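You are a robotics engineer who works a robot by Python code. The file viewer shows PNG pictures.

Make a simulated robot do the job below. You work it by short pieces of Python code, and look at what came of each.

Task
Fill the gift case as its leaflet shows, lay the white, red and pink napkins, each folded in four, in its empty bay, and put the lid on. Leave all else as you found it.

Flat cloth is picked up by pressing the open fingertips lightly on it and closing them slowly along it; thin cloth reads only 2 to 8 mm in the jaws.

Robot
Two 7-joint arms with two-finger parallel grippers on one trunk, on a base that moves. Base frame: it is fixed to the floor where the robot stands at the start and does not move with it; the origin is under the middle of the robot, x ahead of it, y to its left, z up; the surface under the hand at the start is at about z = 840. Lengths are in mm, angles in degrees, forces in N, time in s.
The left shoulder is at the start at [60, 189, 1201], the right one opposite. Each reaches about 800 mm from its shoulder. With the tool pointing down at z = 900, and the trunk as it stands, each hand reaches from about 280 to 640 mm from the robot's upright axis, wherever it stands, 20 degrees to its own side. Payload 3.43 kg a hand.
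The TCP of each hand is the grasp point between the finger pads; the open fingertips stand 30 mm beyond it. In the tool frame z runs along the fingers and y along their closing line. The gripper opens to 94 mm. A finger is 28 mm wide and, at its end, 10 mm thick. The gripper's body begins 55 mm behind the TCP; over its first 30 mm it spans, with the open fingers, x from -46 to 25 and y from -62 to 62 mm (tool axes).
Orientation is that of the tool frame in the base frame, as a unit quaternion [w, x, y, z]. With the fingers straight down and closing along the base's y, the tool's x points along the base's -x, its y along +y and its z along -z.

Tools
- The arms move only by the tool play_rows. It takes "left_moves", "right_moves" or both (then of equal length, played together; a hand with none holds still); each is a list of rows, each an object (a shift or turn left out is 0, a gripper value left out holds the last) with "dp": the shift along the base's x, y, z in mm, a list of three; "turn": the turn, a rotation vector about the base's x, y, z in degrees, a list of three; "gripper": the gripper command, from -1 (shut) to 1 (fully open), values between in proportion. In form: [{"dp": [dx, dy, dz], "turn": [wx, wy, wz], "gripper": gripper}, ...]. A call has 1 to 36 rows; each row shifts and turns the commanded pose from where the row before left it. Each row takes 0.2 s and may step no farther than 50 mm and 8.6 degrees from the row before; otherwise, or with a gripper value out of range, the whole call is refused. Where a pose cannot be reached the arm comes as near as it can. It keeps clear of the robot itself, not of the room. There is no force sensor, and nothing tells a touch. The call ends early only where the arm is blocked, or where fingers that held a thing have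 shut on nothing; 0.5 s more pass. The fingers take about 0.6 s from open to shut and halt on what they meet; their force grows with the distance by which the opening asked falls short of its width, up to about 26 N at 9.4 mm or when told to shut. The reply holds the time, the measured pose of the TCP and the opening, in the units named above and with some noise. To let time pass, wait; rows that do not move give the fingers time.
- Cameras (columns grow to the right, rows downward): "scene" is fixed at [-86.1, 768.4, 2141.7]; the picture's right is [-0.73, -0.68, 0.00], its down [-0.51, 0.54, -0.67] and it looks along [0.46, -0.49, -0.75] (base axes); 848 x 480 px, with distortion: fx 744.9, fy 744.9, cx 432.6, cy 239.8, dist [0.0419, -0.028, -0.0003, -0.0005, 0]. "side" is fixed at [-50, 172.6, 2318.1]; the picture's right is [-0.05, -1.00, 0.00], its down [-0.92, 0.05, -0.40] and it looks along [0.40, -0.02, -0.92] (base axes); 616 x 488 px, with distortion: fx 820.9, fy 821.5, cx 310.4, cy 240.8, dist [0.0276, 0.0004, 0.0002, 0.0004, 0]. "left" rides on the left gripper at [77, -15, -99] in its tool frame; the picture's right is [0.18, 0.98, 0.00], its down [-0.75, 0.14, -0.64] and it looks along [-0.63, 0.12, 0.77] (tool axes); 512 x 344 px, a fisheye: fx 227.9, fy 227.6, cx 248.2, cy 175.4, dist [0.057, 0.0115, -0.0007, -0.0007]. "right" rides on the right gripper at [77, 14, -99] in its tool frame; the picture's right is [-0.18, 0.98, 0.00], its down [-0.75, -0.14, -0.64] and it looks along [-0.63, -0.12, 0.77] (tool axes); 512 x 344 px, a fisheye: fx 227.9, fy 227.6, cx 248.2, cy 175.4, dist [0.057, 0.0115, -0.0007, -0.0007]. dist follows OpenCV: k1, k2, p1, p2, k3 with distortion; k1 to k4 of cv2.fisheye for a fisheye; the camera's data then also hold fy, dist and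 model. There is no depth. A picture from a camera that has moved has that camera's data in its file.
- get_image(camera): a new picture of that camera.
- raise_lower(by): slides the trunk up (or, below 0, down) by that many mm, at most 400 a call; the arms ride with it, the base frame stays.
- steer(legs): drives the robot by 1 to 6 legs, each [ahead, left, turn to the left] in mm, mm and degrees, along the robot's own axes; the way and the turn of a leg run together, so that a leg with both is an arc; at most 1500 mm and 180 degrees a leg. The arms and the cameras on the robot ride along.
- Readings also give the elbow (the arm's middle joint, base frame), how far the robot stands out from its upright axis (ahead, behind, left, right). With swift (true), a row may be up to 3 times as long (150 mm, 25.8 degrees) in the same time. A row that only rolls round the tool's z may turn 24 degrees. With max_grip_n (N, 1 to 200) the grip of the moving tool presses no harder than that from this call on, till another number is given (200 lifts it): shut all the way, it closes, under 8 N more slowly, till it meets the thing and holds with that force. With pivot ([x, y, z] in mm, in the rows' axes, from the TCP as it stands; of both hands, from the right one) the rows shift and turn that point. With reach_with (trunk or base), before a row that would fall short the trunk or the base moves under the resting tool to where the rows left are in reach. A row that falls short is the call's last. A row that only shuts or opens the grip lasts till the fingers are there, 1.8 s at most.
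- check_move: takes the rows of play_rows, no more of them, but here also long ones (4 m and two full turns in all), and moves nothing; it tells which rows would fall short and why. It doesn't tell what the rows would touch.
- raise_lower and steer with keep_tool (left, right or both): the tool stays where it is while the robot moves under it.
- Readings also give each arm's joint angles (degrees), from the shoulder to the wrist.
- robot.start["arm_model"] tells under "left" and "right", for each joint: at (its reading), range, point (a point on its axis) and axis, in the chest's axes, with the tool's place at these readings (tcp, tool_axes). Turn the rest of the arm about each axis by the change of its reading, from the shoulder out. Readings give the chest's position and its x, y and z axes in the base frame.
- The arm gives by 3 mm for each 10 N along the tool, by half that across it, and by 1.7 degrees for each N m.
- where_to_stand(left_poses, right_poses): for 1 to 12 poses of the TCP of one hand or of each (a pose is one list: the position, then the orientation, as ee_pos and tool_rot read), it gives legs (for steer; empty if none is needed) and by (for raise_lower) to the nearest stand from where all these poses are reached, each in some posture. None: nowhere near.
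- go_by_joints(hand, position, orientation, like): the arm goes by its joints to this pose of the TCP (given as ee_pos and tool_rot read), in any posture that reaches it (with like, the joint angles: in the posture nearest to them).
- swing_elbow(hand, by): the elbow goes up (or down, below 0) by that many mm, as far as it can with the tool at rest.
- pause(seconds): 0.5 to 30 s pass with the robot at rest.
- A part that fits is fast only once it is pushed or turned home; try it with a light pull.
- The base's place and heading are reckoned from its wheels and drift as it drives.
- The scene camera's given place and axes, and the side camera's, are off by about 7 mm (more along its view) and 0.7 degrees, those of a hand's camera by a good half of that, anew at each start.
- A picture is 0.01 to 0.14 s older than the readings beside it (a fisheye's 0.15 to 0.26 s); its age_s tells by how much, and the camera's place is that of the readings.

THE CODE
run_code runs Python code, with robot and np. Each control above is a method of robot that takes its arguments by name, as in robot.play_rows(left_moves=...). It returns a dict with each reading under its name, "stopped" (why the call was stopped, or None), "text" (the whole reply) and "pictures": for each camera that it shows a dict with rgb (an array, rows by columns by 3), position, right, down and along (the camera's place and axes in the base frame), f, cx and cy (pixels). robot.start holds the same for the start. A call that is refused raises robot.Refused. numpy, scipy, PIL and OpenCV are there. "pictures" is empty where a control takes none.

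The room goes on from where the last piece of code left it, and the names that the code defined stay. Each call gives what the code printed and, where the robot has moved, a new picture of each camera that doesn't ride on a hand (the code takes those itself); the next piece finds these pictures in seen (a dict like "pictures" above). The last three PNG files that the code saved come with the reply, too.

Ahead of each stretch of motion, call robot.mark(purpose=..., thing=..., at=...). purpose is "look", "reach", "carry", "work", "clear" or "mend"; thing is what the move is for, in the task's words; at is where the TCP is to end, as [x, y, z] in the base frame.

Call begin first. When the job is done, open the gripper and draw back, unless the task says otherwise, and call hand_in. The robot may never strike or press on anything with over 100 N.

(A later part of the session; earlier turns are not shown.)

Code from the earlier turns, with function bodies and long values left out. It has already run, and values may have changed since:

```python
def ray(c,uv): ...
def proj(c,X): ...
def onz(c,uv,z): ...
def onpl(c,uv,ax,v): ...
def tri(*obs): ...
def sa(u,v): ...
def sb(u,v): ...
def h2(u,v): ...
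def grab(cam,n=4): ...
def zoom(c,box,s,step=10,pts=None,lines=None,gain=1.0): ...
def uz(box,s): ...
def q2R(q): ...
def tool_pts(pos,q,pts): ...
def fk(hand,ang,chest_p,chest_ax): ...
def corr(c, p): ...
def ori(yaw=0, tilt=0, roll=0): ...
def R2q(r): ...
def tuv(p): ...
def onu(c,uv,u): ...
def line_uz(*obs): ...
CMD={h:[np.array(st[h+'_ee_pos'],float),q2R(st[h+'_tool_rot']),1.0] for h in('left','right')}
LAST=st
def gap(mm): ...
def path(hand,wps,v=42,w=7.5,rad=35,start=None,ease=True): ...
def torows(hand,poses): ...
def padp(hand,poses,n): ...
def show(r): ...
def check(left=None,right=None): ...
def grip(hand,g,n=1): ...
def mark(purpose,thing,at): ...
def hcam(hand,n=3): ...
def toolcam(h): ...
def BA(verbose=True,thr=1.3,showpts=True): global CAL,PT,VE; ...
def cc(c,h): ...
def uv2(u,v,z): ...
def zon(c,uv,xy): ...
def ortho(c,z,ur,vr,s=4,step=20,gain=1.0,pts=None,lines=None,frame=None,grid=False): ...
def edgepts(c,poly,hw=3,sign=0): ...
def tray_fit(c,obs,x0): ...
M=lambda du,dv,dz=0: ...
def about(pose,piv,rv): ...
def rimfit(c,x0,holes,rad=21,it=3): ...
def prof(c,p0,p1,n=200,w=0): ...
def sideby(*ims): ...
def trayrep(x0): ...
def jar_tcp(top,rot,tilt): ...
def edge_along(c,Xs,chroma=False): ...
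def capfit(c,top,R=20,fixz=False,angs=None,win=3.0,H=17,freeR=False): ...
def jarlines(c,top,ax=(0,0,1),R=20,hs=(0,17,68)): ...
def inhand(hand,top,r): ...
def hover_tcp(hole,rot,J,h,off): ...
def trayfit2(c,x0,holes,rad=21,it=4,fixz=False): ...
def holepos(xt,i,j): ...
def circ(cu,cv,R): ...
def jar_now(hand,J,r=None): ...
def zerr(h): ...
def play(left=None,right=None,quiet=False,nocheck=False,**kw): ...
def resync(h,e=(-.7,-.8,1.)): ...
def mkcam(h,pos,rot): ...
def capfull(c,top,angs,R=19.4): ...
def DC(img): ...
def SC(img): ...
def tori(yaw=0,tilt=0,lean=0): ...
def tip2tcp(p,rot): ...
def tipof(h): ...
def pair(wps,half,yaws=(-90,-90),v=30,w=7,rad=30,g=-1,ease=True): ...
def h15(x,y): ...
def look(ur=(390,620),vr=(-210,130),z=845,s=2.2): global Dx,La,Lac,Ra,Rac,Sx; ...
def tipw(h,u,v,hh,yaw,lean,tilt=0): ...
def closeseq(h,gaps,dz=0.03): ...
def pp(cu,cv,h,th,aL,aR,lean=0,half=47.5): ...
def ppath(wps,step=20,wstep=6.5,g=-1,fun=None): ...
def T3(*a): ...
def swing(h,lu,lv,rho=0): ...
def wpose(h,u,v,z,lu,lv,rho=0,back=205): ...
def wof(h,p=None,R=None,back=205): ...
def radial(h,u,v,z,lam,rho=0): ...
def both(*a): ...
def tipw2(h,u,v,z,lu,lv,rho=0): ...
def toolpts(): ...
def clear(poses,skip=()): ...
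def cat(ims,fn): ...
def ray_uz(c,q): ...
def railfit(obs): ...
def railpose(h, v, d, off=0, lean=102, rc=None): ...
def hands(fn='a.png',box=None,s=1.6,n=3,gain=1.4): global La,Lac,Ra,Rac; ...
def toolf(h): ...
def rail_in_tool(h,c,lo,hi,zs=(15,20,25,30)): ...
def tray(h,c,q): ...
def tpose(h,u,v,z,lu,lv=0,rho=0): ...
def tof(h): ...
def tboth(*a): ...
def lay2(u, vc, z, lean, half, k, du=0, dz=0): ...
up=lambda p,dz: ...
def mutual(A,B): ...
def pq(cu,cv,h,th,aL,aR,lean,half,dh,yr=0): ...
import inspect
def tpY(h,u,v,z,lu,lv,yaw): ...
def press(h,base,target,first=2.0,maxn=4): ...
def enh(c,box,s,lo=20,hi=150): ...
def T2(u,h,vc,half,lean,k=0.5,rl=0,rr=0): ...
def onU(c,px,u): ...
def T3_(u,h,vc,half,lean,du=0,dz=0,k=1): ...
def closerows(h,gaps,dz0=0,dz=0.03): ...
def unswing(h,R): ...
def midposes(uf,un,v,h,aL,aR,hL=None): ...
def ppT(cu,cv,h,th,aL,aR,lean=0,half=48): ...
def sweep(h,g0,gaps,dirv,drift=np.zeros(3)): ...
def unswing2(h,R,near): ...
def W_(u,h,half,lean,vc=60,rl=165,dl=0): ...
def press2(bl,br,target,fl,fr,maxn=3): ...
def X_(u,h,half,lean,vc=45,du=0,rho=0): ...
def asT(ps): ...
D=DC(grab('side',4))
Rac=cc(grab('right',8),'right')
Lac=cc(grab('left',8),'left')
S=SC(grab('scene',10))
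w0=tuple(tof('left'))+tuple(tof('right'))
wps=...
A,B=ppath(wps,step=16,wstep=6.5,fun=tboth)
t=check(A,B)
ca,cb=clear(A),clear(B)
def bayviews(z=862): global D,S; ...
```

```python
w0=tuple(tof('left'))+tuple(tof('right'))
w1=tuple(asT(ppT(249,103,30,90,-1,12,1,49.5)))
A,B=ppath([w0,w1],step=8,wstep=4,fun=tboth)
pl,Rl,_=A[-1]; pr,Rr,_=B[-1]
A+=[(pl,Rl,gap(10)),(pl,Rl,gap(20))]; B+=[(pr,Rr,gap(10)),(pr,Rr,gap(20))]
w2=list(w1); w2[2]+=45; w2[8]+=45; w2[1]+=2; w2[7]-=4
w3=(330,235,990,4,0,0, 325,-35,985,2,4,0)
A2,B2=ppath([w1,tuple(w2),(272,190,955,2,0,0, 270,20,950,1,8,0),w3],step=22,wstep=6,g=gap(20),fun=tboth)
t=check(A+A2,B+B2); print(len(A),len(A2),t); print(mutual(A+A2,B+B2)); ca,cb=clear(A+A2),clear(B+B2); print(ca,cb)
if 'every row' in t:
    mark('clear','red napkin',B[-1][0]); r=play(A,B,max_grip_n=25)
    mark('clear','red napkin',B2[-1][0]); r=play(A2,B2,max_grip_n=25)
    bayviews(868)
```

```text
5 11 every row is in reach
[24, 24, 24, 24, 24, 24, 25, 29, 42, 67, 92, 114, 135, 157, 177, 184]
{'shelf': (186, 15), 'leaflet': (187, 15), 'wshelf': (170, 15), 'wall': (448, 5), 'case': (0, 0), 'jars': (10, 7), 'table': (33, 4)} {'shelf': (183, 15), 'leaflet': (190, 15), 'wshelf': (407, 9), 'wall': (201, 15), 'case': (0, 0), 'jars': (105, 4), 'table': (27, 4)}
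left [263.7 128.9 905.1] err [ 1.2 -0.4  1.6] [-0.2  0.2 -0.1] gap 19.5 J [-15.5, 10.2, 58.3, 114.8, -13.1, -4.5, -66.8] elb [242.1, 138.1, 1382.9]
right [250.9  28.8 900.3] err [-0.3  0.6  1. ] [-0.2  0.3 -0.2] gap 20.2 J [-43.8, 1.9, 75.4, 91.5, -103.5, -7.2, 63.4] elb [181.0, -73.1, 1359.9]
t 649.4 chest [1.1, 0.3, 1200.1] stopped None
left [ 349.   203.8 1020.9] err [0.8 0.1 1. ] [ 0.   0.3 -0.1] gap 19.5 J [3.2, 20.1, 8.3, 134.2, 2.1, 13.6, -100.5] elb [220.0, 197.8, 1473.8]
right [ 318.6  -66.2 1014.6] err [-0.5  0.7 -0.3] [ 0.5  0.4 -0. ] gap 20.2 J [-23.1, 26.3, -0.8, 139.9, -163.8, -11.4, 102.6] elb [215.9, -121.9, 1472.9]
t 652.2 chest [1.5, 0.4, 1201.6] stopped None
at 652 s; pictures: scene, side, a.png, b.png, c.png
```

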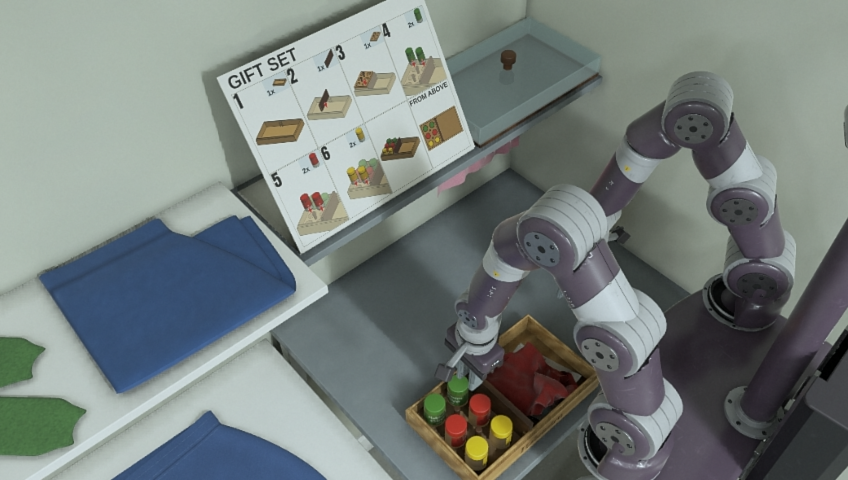

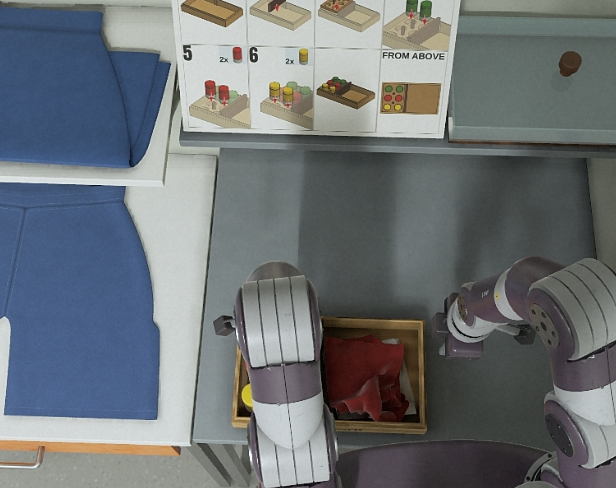

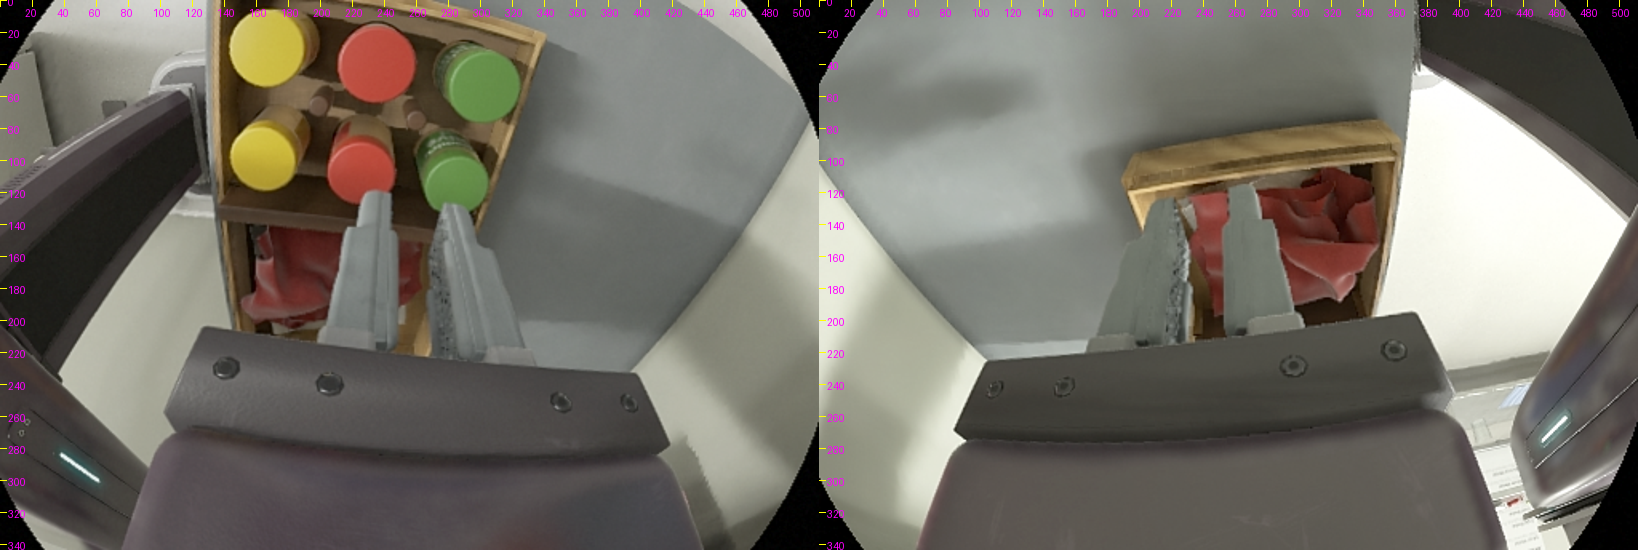

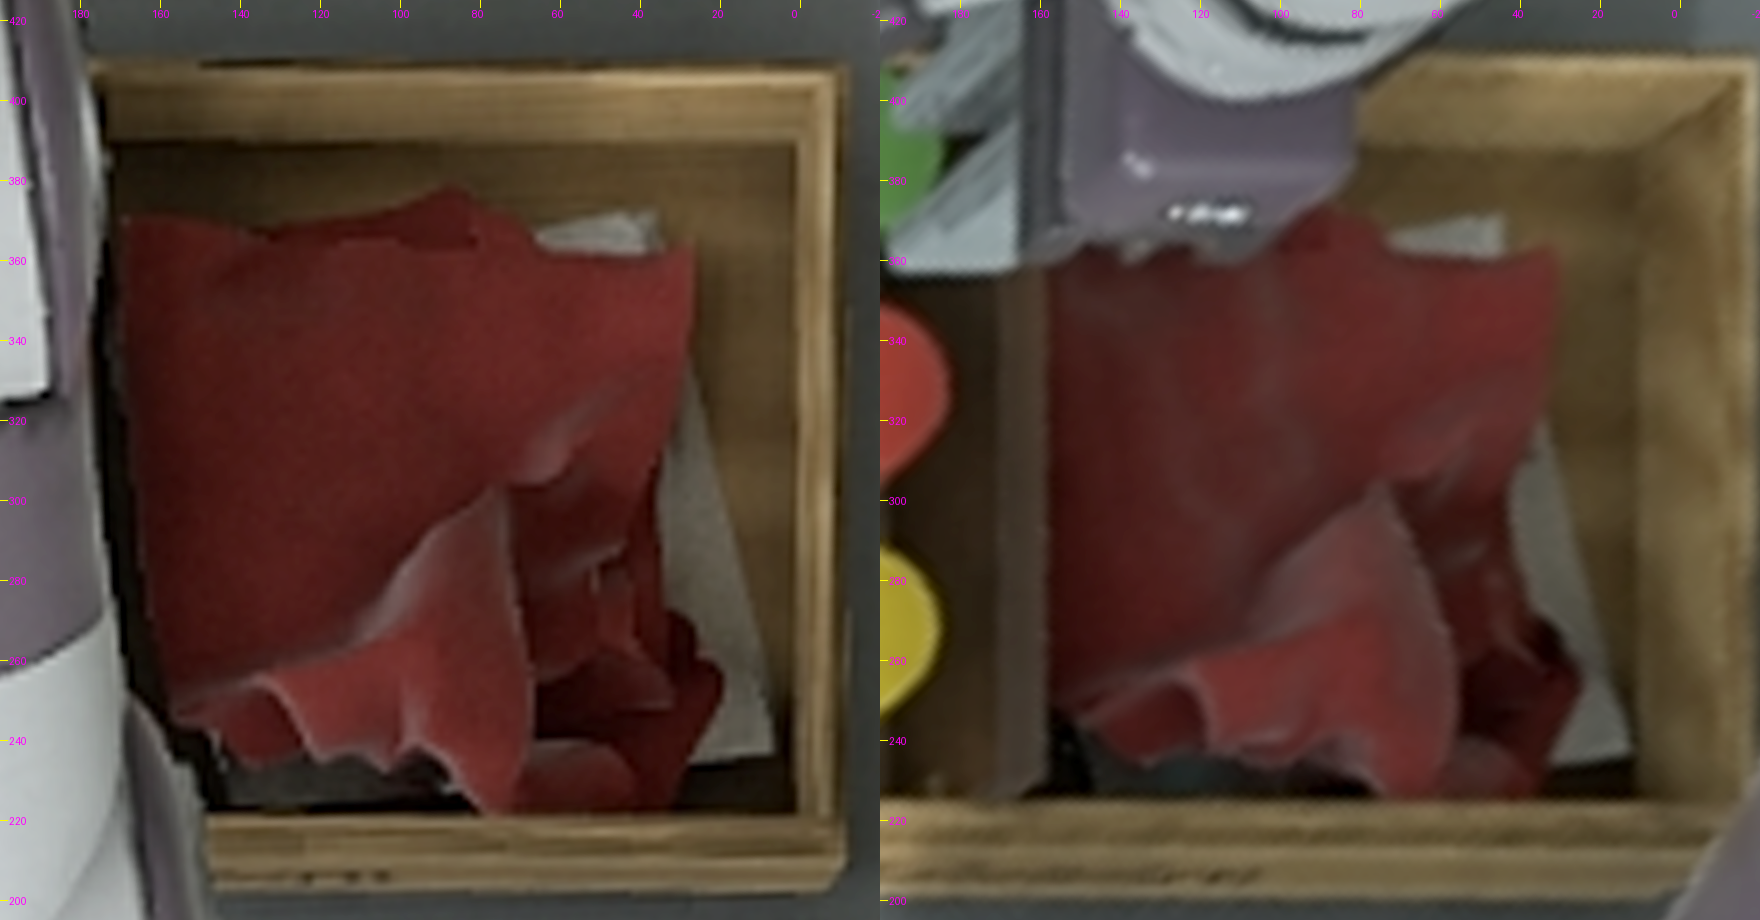

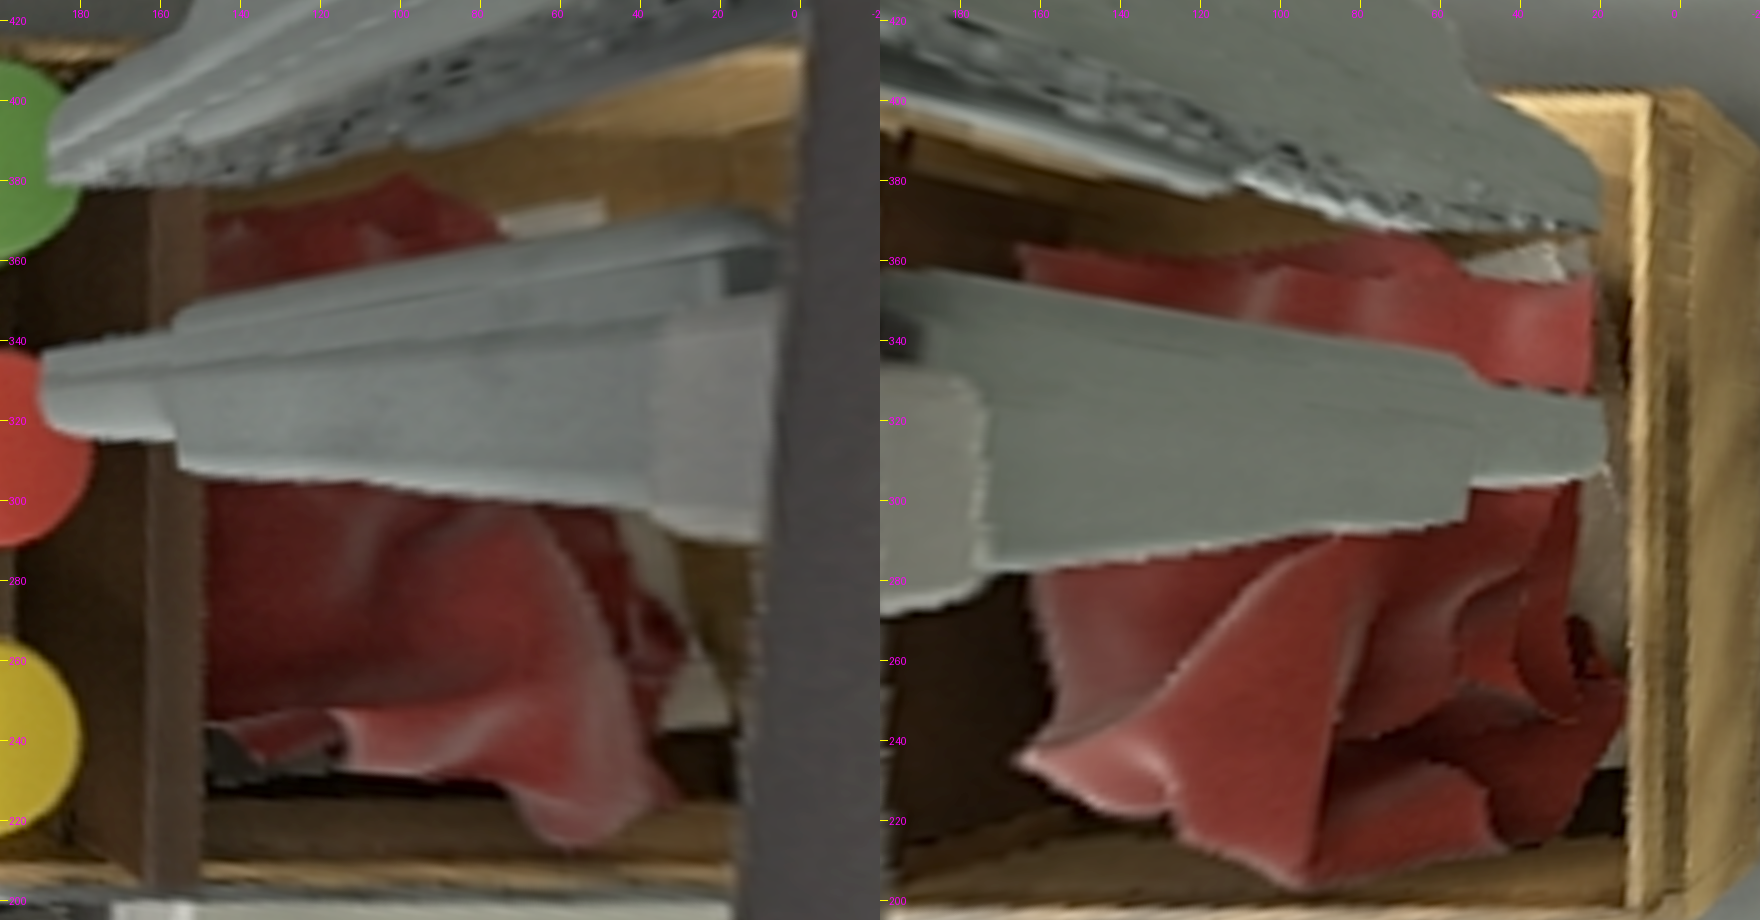

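```python
Rac=cc(grab('right',16),'right'); D=DC(grab('side',16)); S=SC(grab('scene',16))
cat([enh(Rac,(220,90,365,200),7,10,150),enh(D,(318,322,425,432),7,10,130)],'b.png')
enh(S,(480,335,590,425),9,10,140).save('c.png')
```

```text
at 652 s; pictures: b.png, c.png
```

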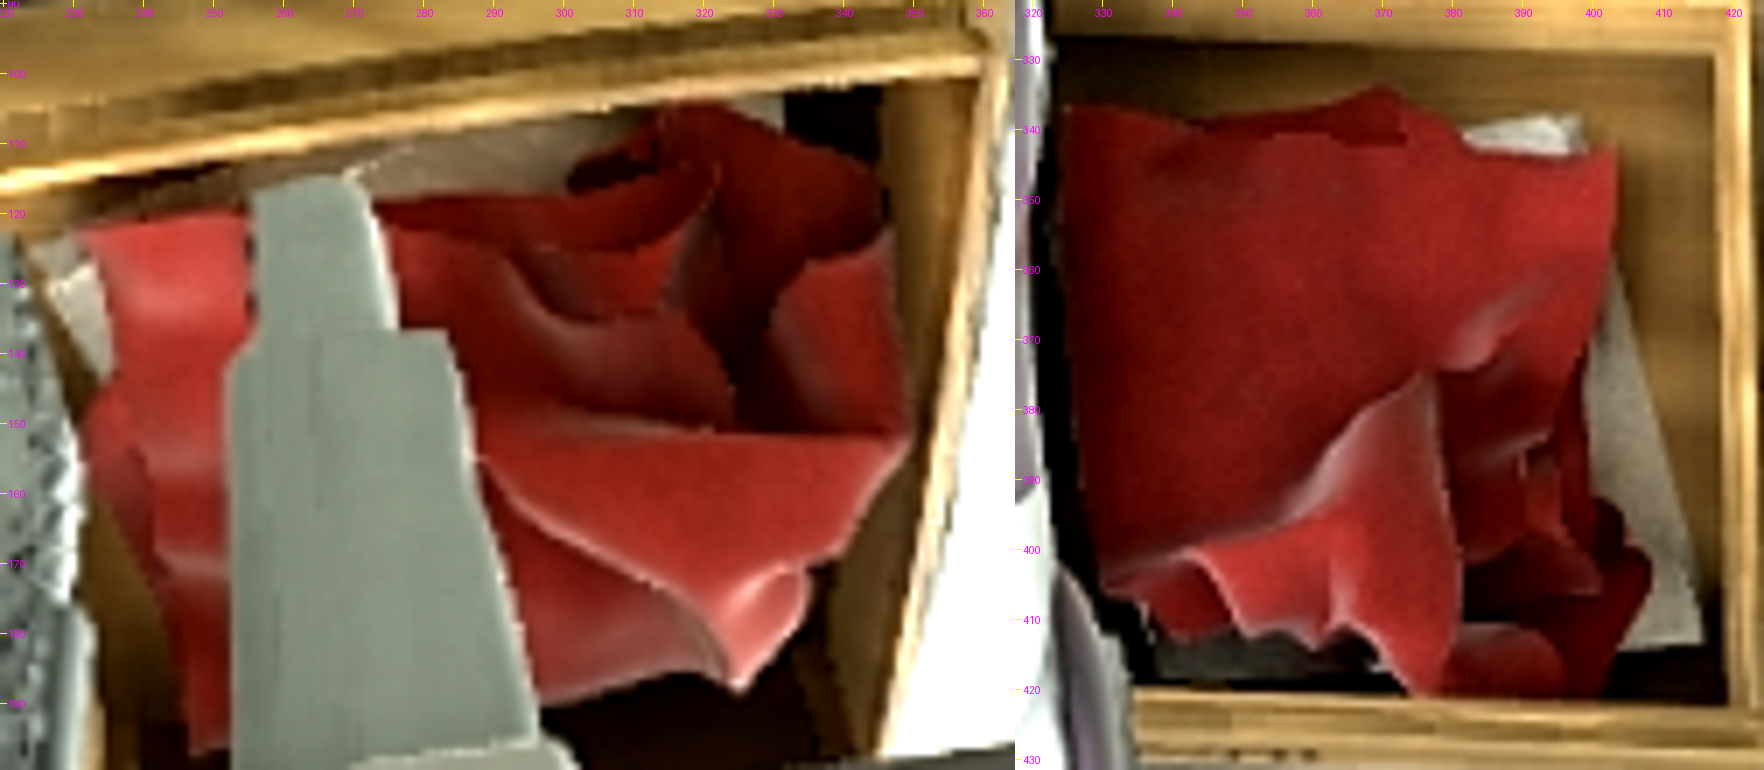

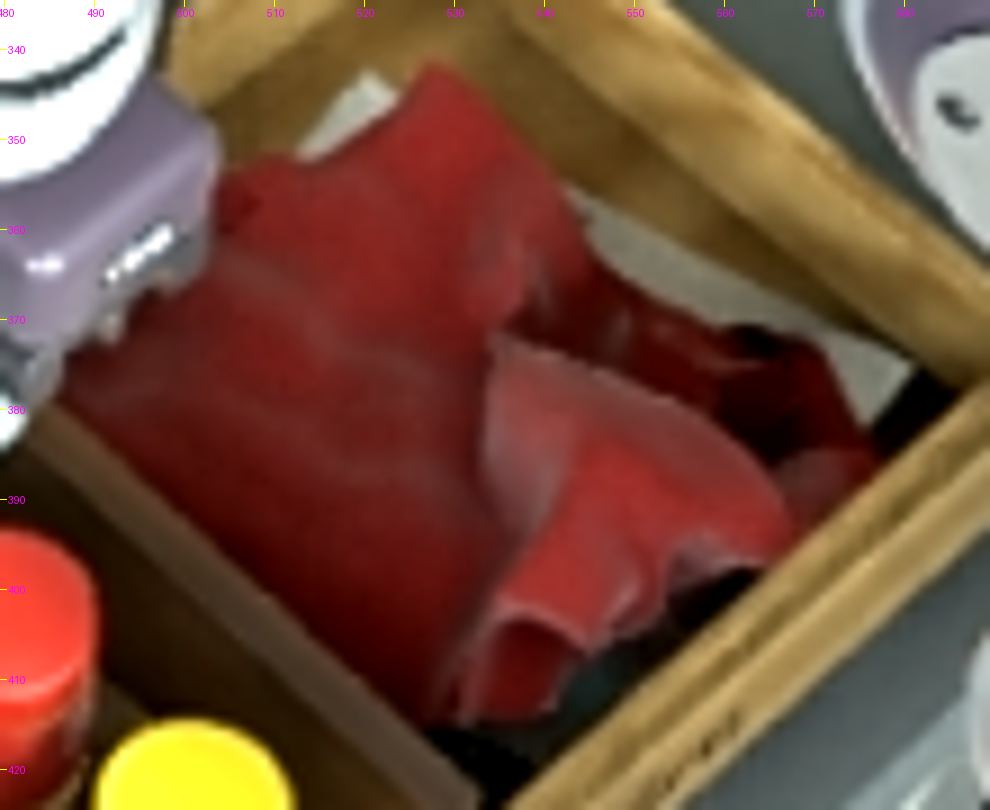

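```python
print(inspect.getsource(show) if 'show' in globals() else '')
w0=tuple(tof('left'))+tuple(tof('right'))
A,_=ppath([w0,(385,325,1005,4,0,0)+tuple(tof('right'))],step=30,g=gap(29),fun=tboth)
print(check(A,None),clear(A))
p,R=tpose('right',340,40,990,0,0,70)
q=R.as_quat(); print(p,[q[3],*q[:3]], LAST['right_tool_rot'], CMD['right'][1].as_quat())
```

```text
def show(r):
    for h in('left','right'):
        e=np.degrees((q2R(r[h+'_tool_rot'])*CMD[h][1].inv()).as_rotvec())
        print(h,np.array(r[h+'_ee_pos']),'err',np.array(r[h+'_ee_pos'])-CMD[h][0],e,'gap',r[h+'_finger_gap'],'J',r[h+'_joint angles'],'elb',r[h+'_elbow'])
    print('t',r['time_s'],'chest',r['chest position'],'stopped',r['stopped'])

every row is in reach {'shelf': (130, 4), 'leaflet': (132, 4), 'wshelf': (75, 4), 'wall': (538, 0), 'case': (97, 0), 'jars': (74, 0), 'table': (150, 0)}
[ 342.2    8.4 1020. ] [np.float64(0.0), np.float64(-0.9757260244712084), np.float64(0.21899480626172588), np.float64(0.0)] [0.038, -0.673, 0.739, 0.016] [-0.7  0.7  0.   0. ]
at 652 s; pictures: scene, side
```

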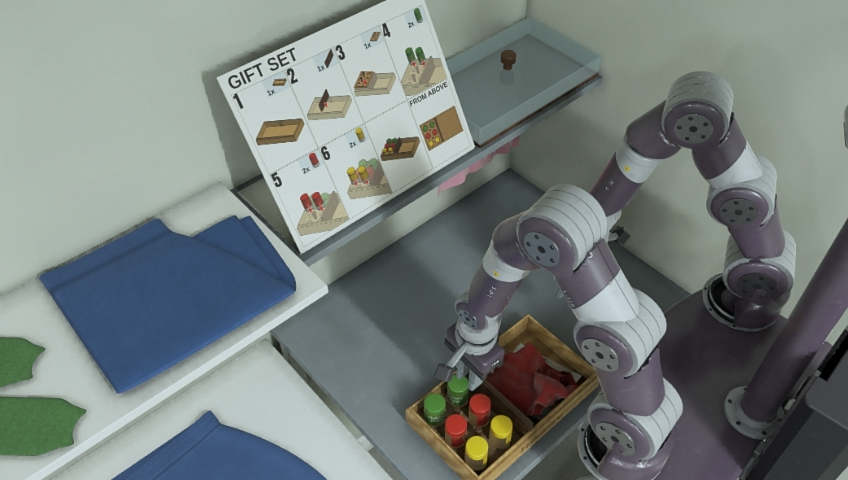

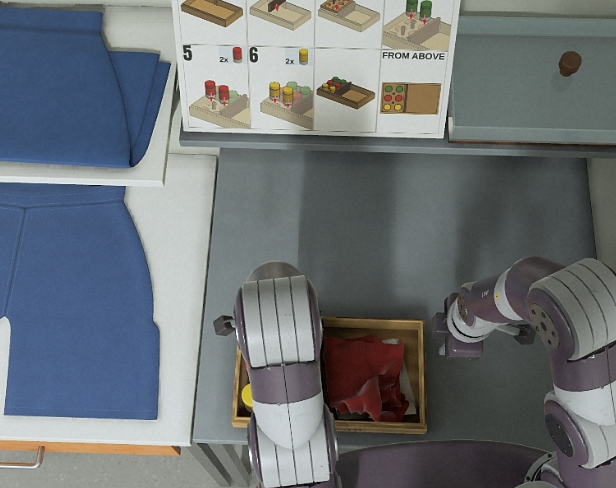

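```python
mark('clear','red napkin',A[-1][0]); r=play(A,None)
def byjoints(h,p,R,like):
    global LAST
    q=R.as_quat()
    r=robot.go_by_joints(hand=h,position=[float(x) for x in p],orientation=[float(q[3]),float(q[0]),float(q[1]),float(q[2])],like=like)
    LAST=r; CMD[h][0]=np.array(p,float); CMD[h][1]=R; show(r); return r
mark('mend','red napkin',p)
r=byjoints('right',p,R,[-35,35,0,120,0,20,-125])
bayviews(868)
```

```text
left [ 411.7  288.2 1035.5] err [ 0.4 -0.   0.6] [ 0.   0.3 -0.1] gap 28.6 J [16.5, 27.9, 3.9, 118.5, 3.0, 26.2, -114.4] elb [239.9, 241.8, 1459.0]
right [ 318.4  -66.  1014.6] err [-0.7  0.9 -0.3] [ 0.5  0.2 -0. ] gap 20.2 J [-23.2, 26.2, -0.8, 140.0, -163.8, -11.3, 102.7] elb [215.9, -121.9, 1472.9]
t 653.8 chest [1.8, 0.6, 1201.6] stopped None
left [ 411.7  288.5 1035.7] err [0.4 0.3 0.8] [ 0.1  0.3 -0. ] gap 28.6 J [16.4, 26.4, 6.3, 117.2, 2.9, 26.6, -114.3] elb [237.9, 241.0, 1458.0]
right [ 342.1    9.  1019.7] err [-0.1  0.6 -0.3] [-0.2  0.2  0. ] gap 20.2 J [-35.0, 37.9, -12.7, 129.5, -0.1, 25.5, -119.6] elb [221.0, -76.1, 1455.0]
t 658.0 chest [1.9, 1.2, 1200.6] stopped None
at 658 s; pictures: scene, side, a.png, b.png, c.png
```

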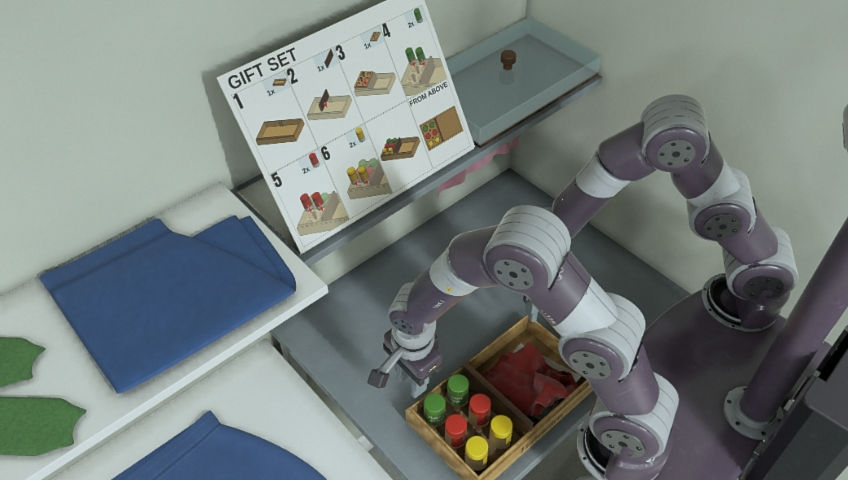

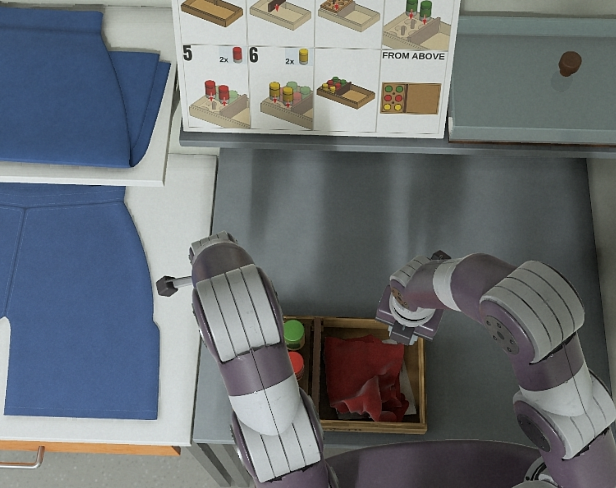

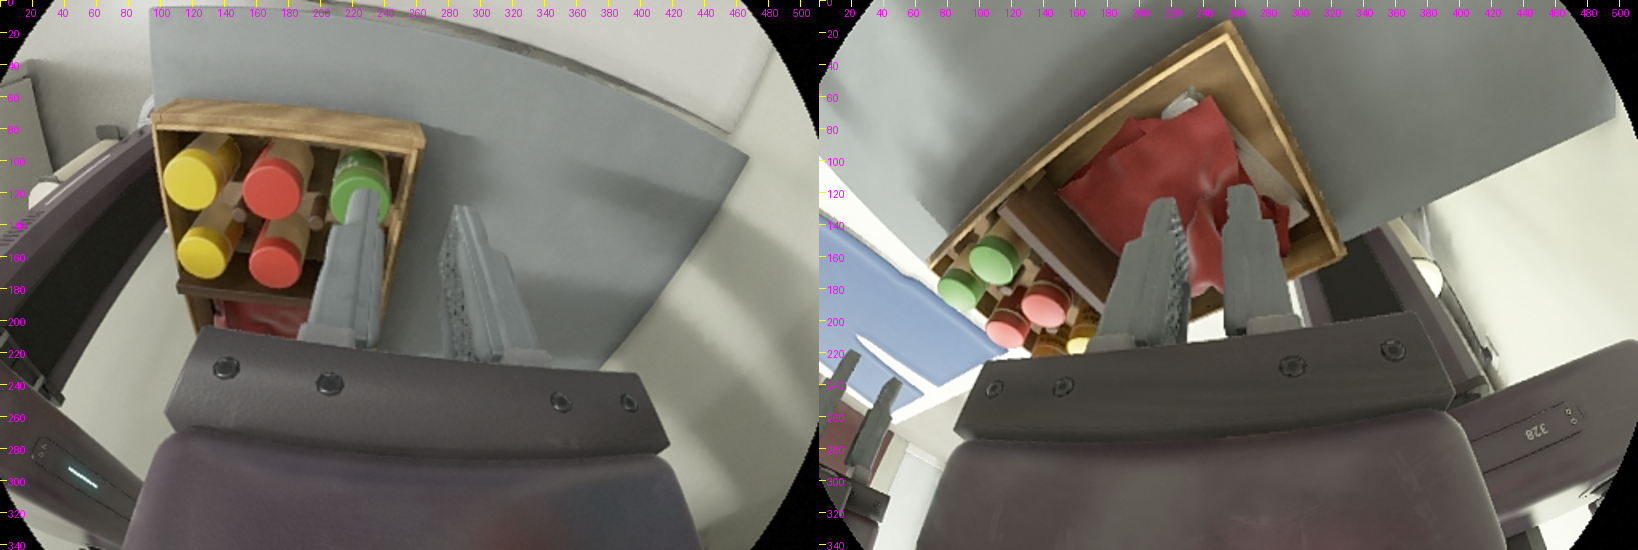

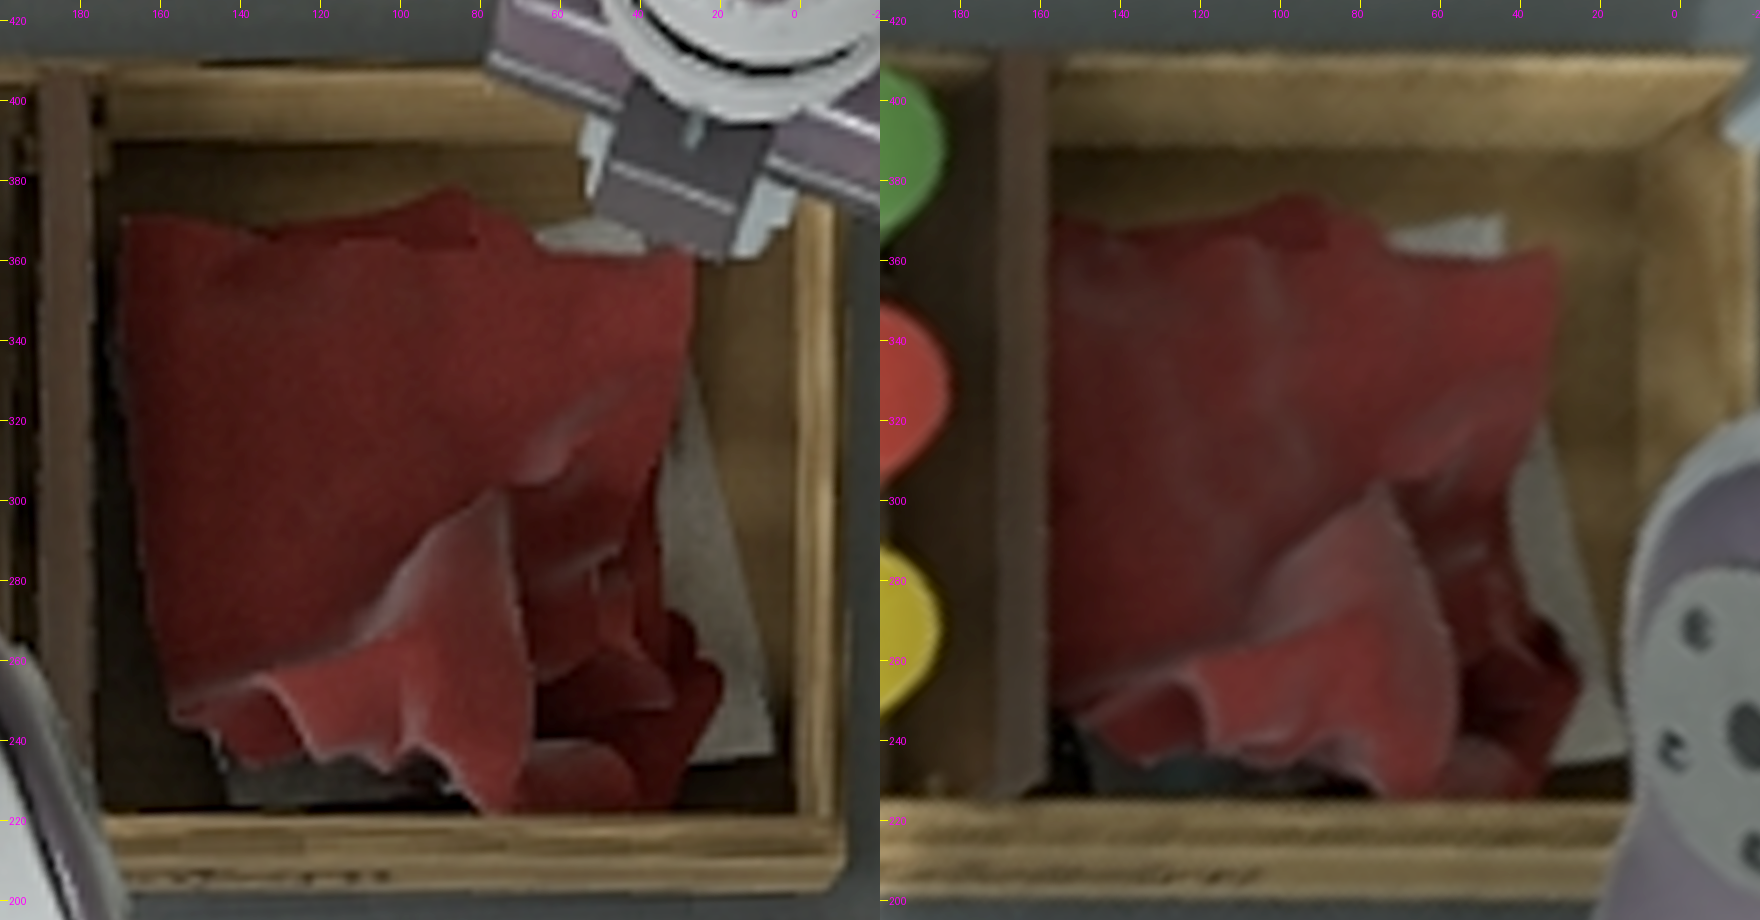

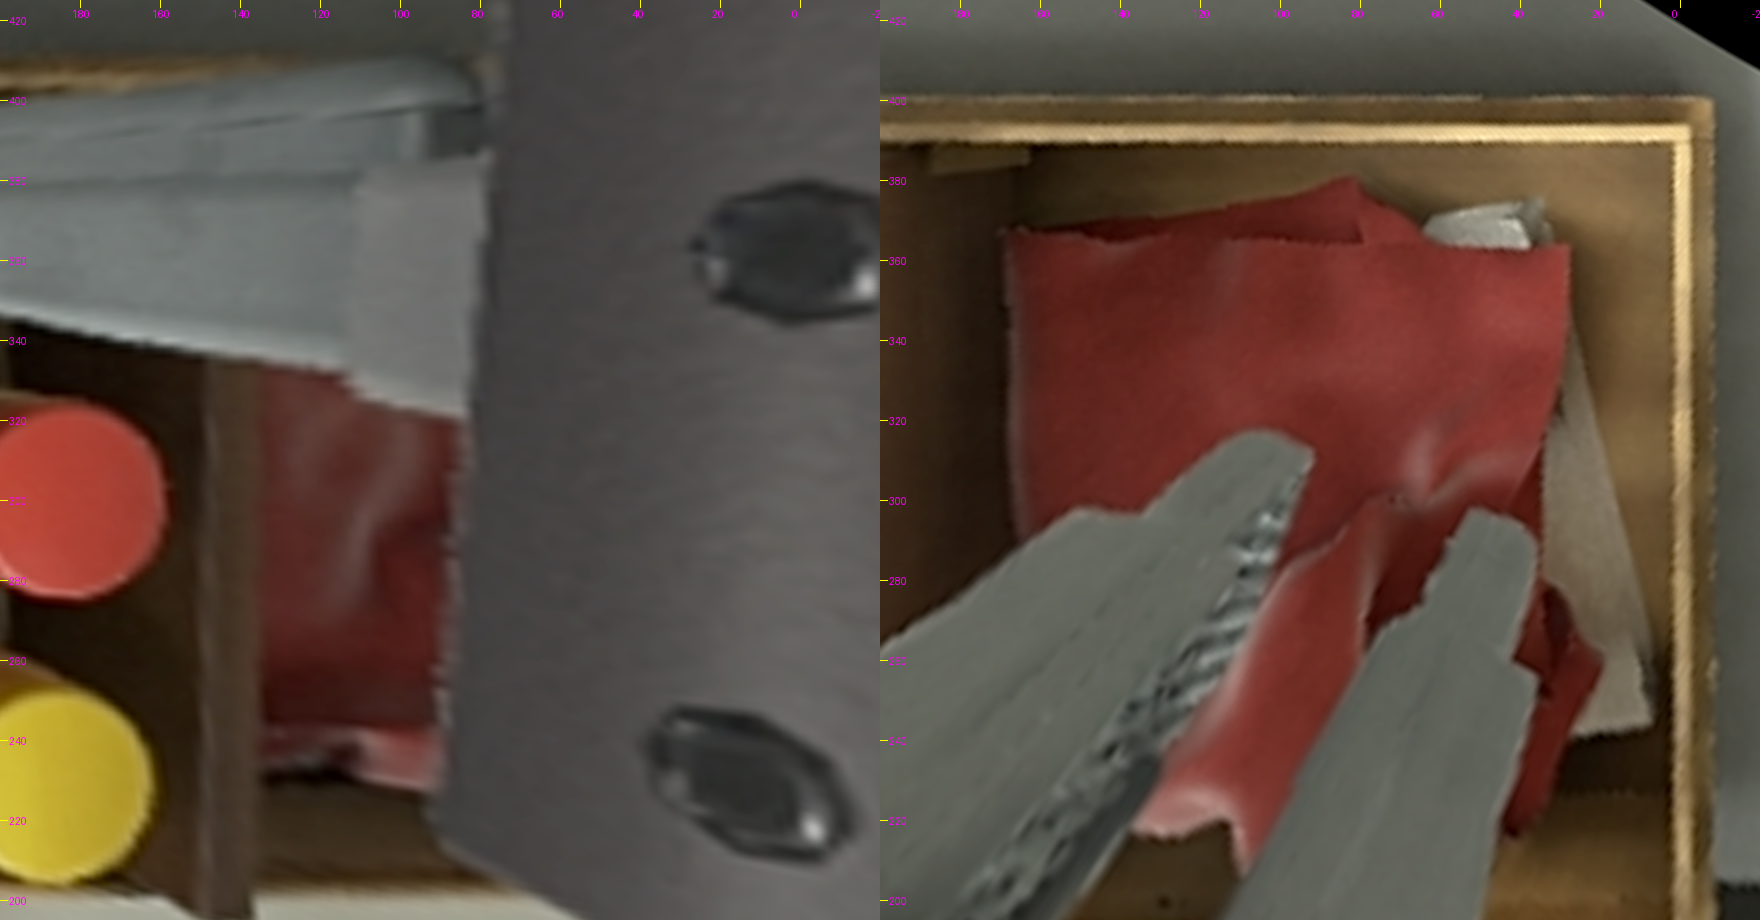

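```python
w0=tuple(tof('left'))+tuple(tof('right')); L0=tuple(tof('left'))
_,B=ppath([w0,L0+(345,125,935,0,0,88),L0+(346,136,895,0,0,90)],step=24,wstep=7,g=gap(27),fun=tboth)
t=check(None,B); print(len(B),t,mutual([tuple(CMD['left'])],B),clear(B))
if 'every row' in t and min(mutual([tuple(CMD['left'])],B))>25:
    mark('reach','red napkin',B[-1][0]); r=play(None,B,max_grip_n=25)
    hands('a.png'); ortho(Rac,868,(290,400),(60,200),s=6,gain=1.3).save('b.png')
```

```text
8 every row is in reach [157, 137, 119, 105, 95, 92, 96, 97] {'shelf': (141, 0), 'leaflet': (152, 0), 'wshelf': (252, 6), 'wall': (323, 0), 'case': (2, 7), 'jars': (20, 7), 'table': (55, 7)}
left [ 411.8  288.5 1035.6] err [0.5 0.3 0.7] [ 0.1  0.3 -0. ] gap 28.6 J [16.4, 26.4, 6.3, 117.2, 2.8, 26.6, -114.2] elb [237.9, 241.0, 1458.0]
right [357.  103.8 924.9] err [-0.1  0.3 -0.1] [-0.1 -0.1  0.1] gap 27.0 J [-44.7, 58.0, -10.1, 108.7, -0.3, 23.3, -129.9] elb [255.9, 5.1, 1366.0]
t 660.5 chest [2.0, 1.6, 1200.6] stopped None
at 661 s; pictures: scene, side, a.png, b.png
```

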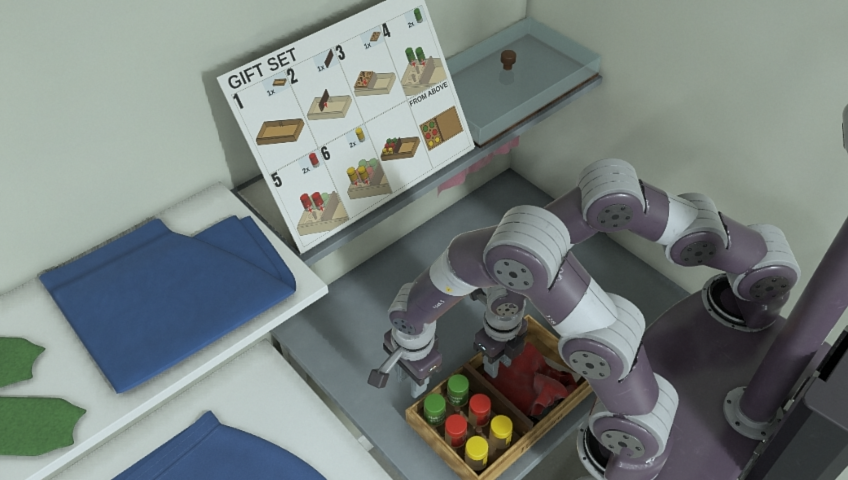

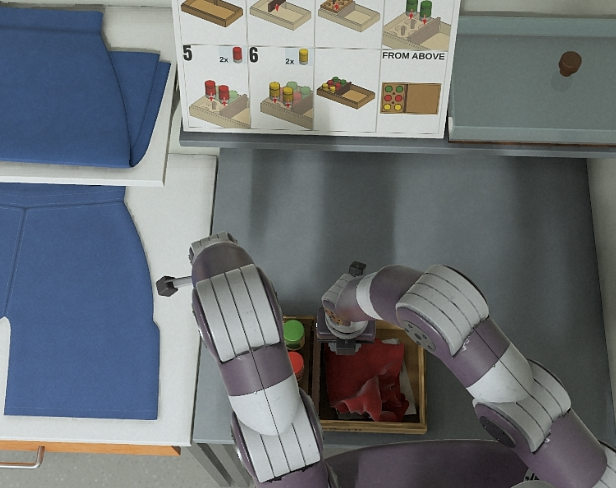

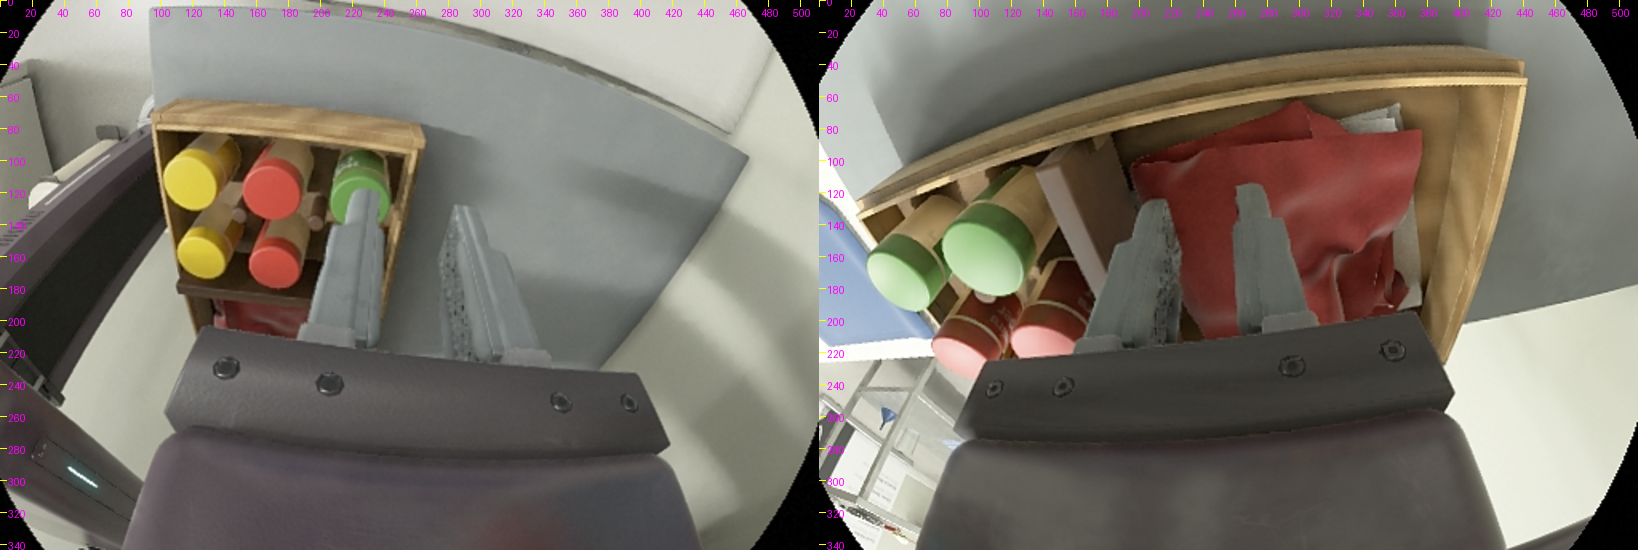

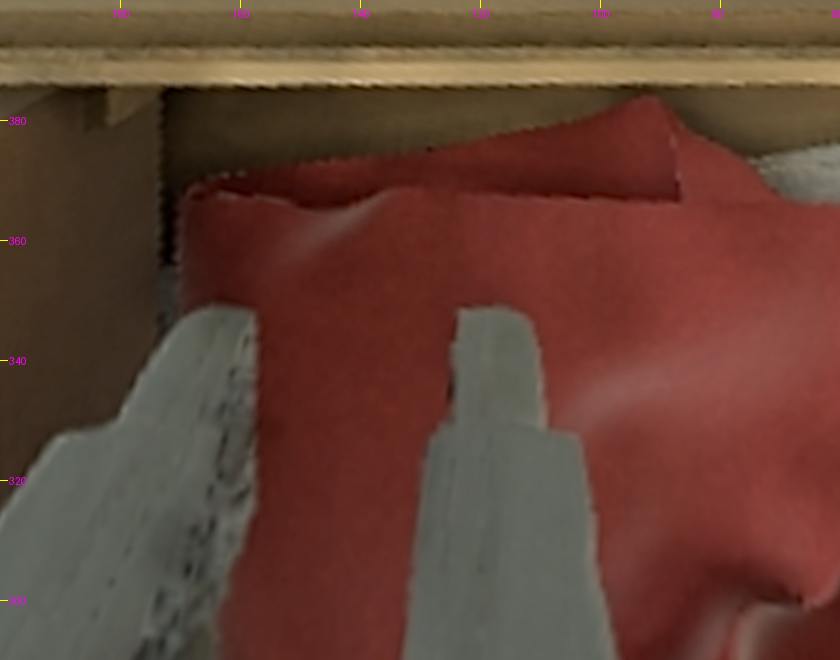

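```python
B=path('right',[tpose('right',348,135,866,0,0,90)+(gap(27),)],v=14)
mark('reach','red napkin',B[-1][0])
r=play(None,B,max_grip_n=25); b=zerr('right'); print(b)
press('right',min(b,0.3),1.4,first=4.0,maxn=6)
c0=cc(grab('right',3),'right'); print(tof('right'))
zoom(c0,(150,70,340,200),5,10,gain=1.4).save('b.png')
```

```text
left [ 411.8  288.5 1035.6] err [0.5 0.3 0.7] [ 0.1  0.3 -0. ] gap 28.6 J [16.4, 26.4, 6.3, 117.3, 2.8, 26.6, -114.2] elb [237.9, 241.0, 1458.0]
right [359.  102.7 895.9] err [ 0.   0.4 -0.1] [-0.1  0.   0.1] gap 27.0 J [-44.4, 61.9, -8.7, 106.2, -0.4, 20.6, -130.1] elb [266.0, 12.9, 1343.1]
t 661.6 chest [2.1, 1.6, 1200.6] stopped None
-0.10000000000002274
right cmd 892.0 rep 892.1 over 0.2
right cmd 890.2 rep 890.3 over 0.2
right cmd 888.4 rep 888.3 over -0.0
right cmd 886.6 rep 886.5 over -0.0
right cmd 884.8 rep 884.9 over 0.2
right cmd 883.0 rep 883.5 over 0.6
[348. 135. 853.   0.   0.  90.]
at 665 s; pictures: scene, side, b.png
```

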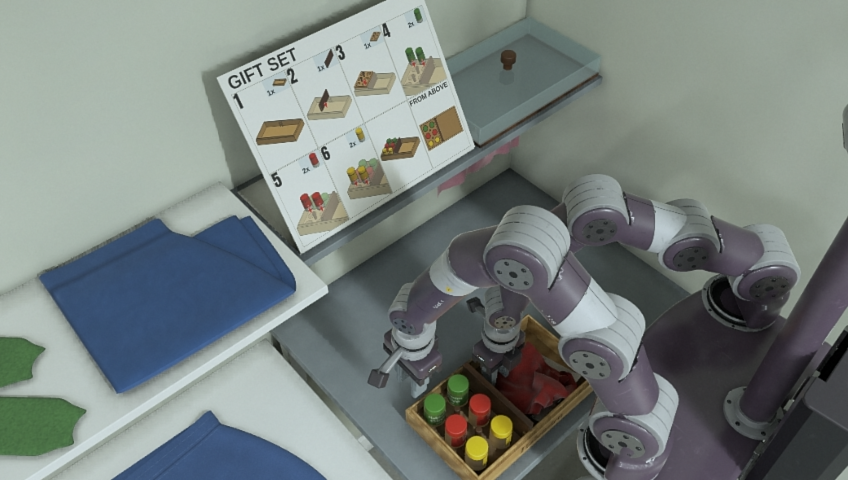

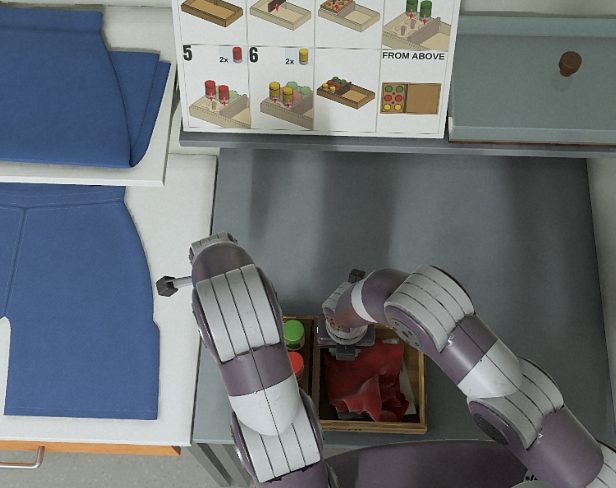

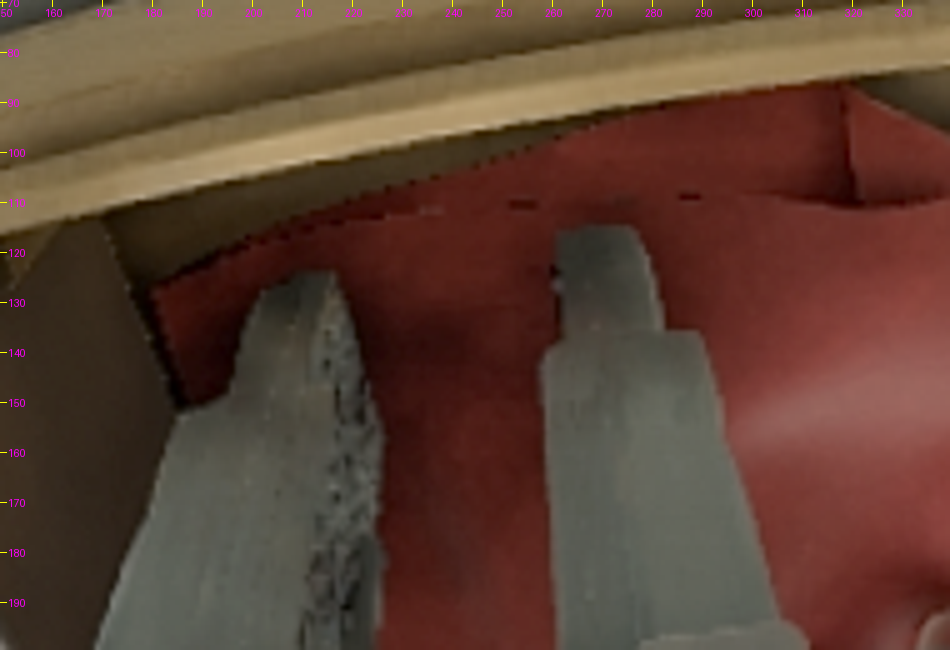

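```python
press('right',-0.1,1.7,first=1.5,maxn=2)
r=play(None,closerows('right',[23,19,15,12],dz0=-0.1),max_grip_n=25)
c1=cc(grab('right',3),'right')
cat([zoom(c0,(150,70,340,200),5,10,gain=1.4),zoom(c1,(150,70,340,200),5,10,gain=1.4)],'b.png')
```

```text
right cmd 881.5 rep 882.7 over 1.3
right cmd 881.0 rep 882.6 over 1.66
left [ 411.7  288.5 1035.7] err [0.4 0.3 0.8] [ 0.1  0.3 -0. ] gap 28.6 J [16.4, 26.4, 6.3, 117.2, 2.8, 26.6, -114.2] elb [237.9, 241.0, 1458.0]
right [359.  102.3 882.7] err [0.  0.  1.9] [ 0.1 -0.2  0.1] gap 12.5 J [-44.3, 63.6, -8.0, 105.1, -0.2, 19.0, -130.4] elb [270.0, 16.0, 1333.1]
t 667.4 chest [1.7, 1.5, 1200.6] stopped None
at 667 s; pictures: scene, side, b.png
```

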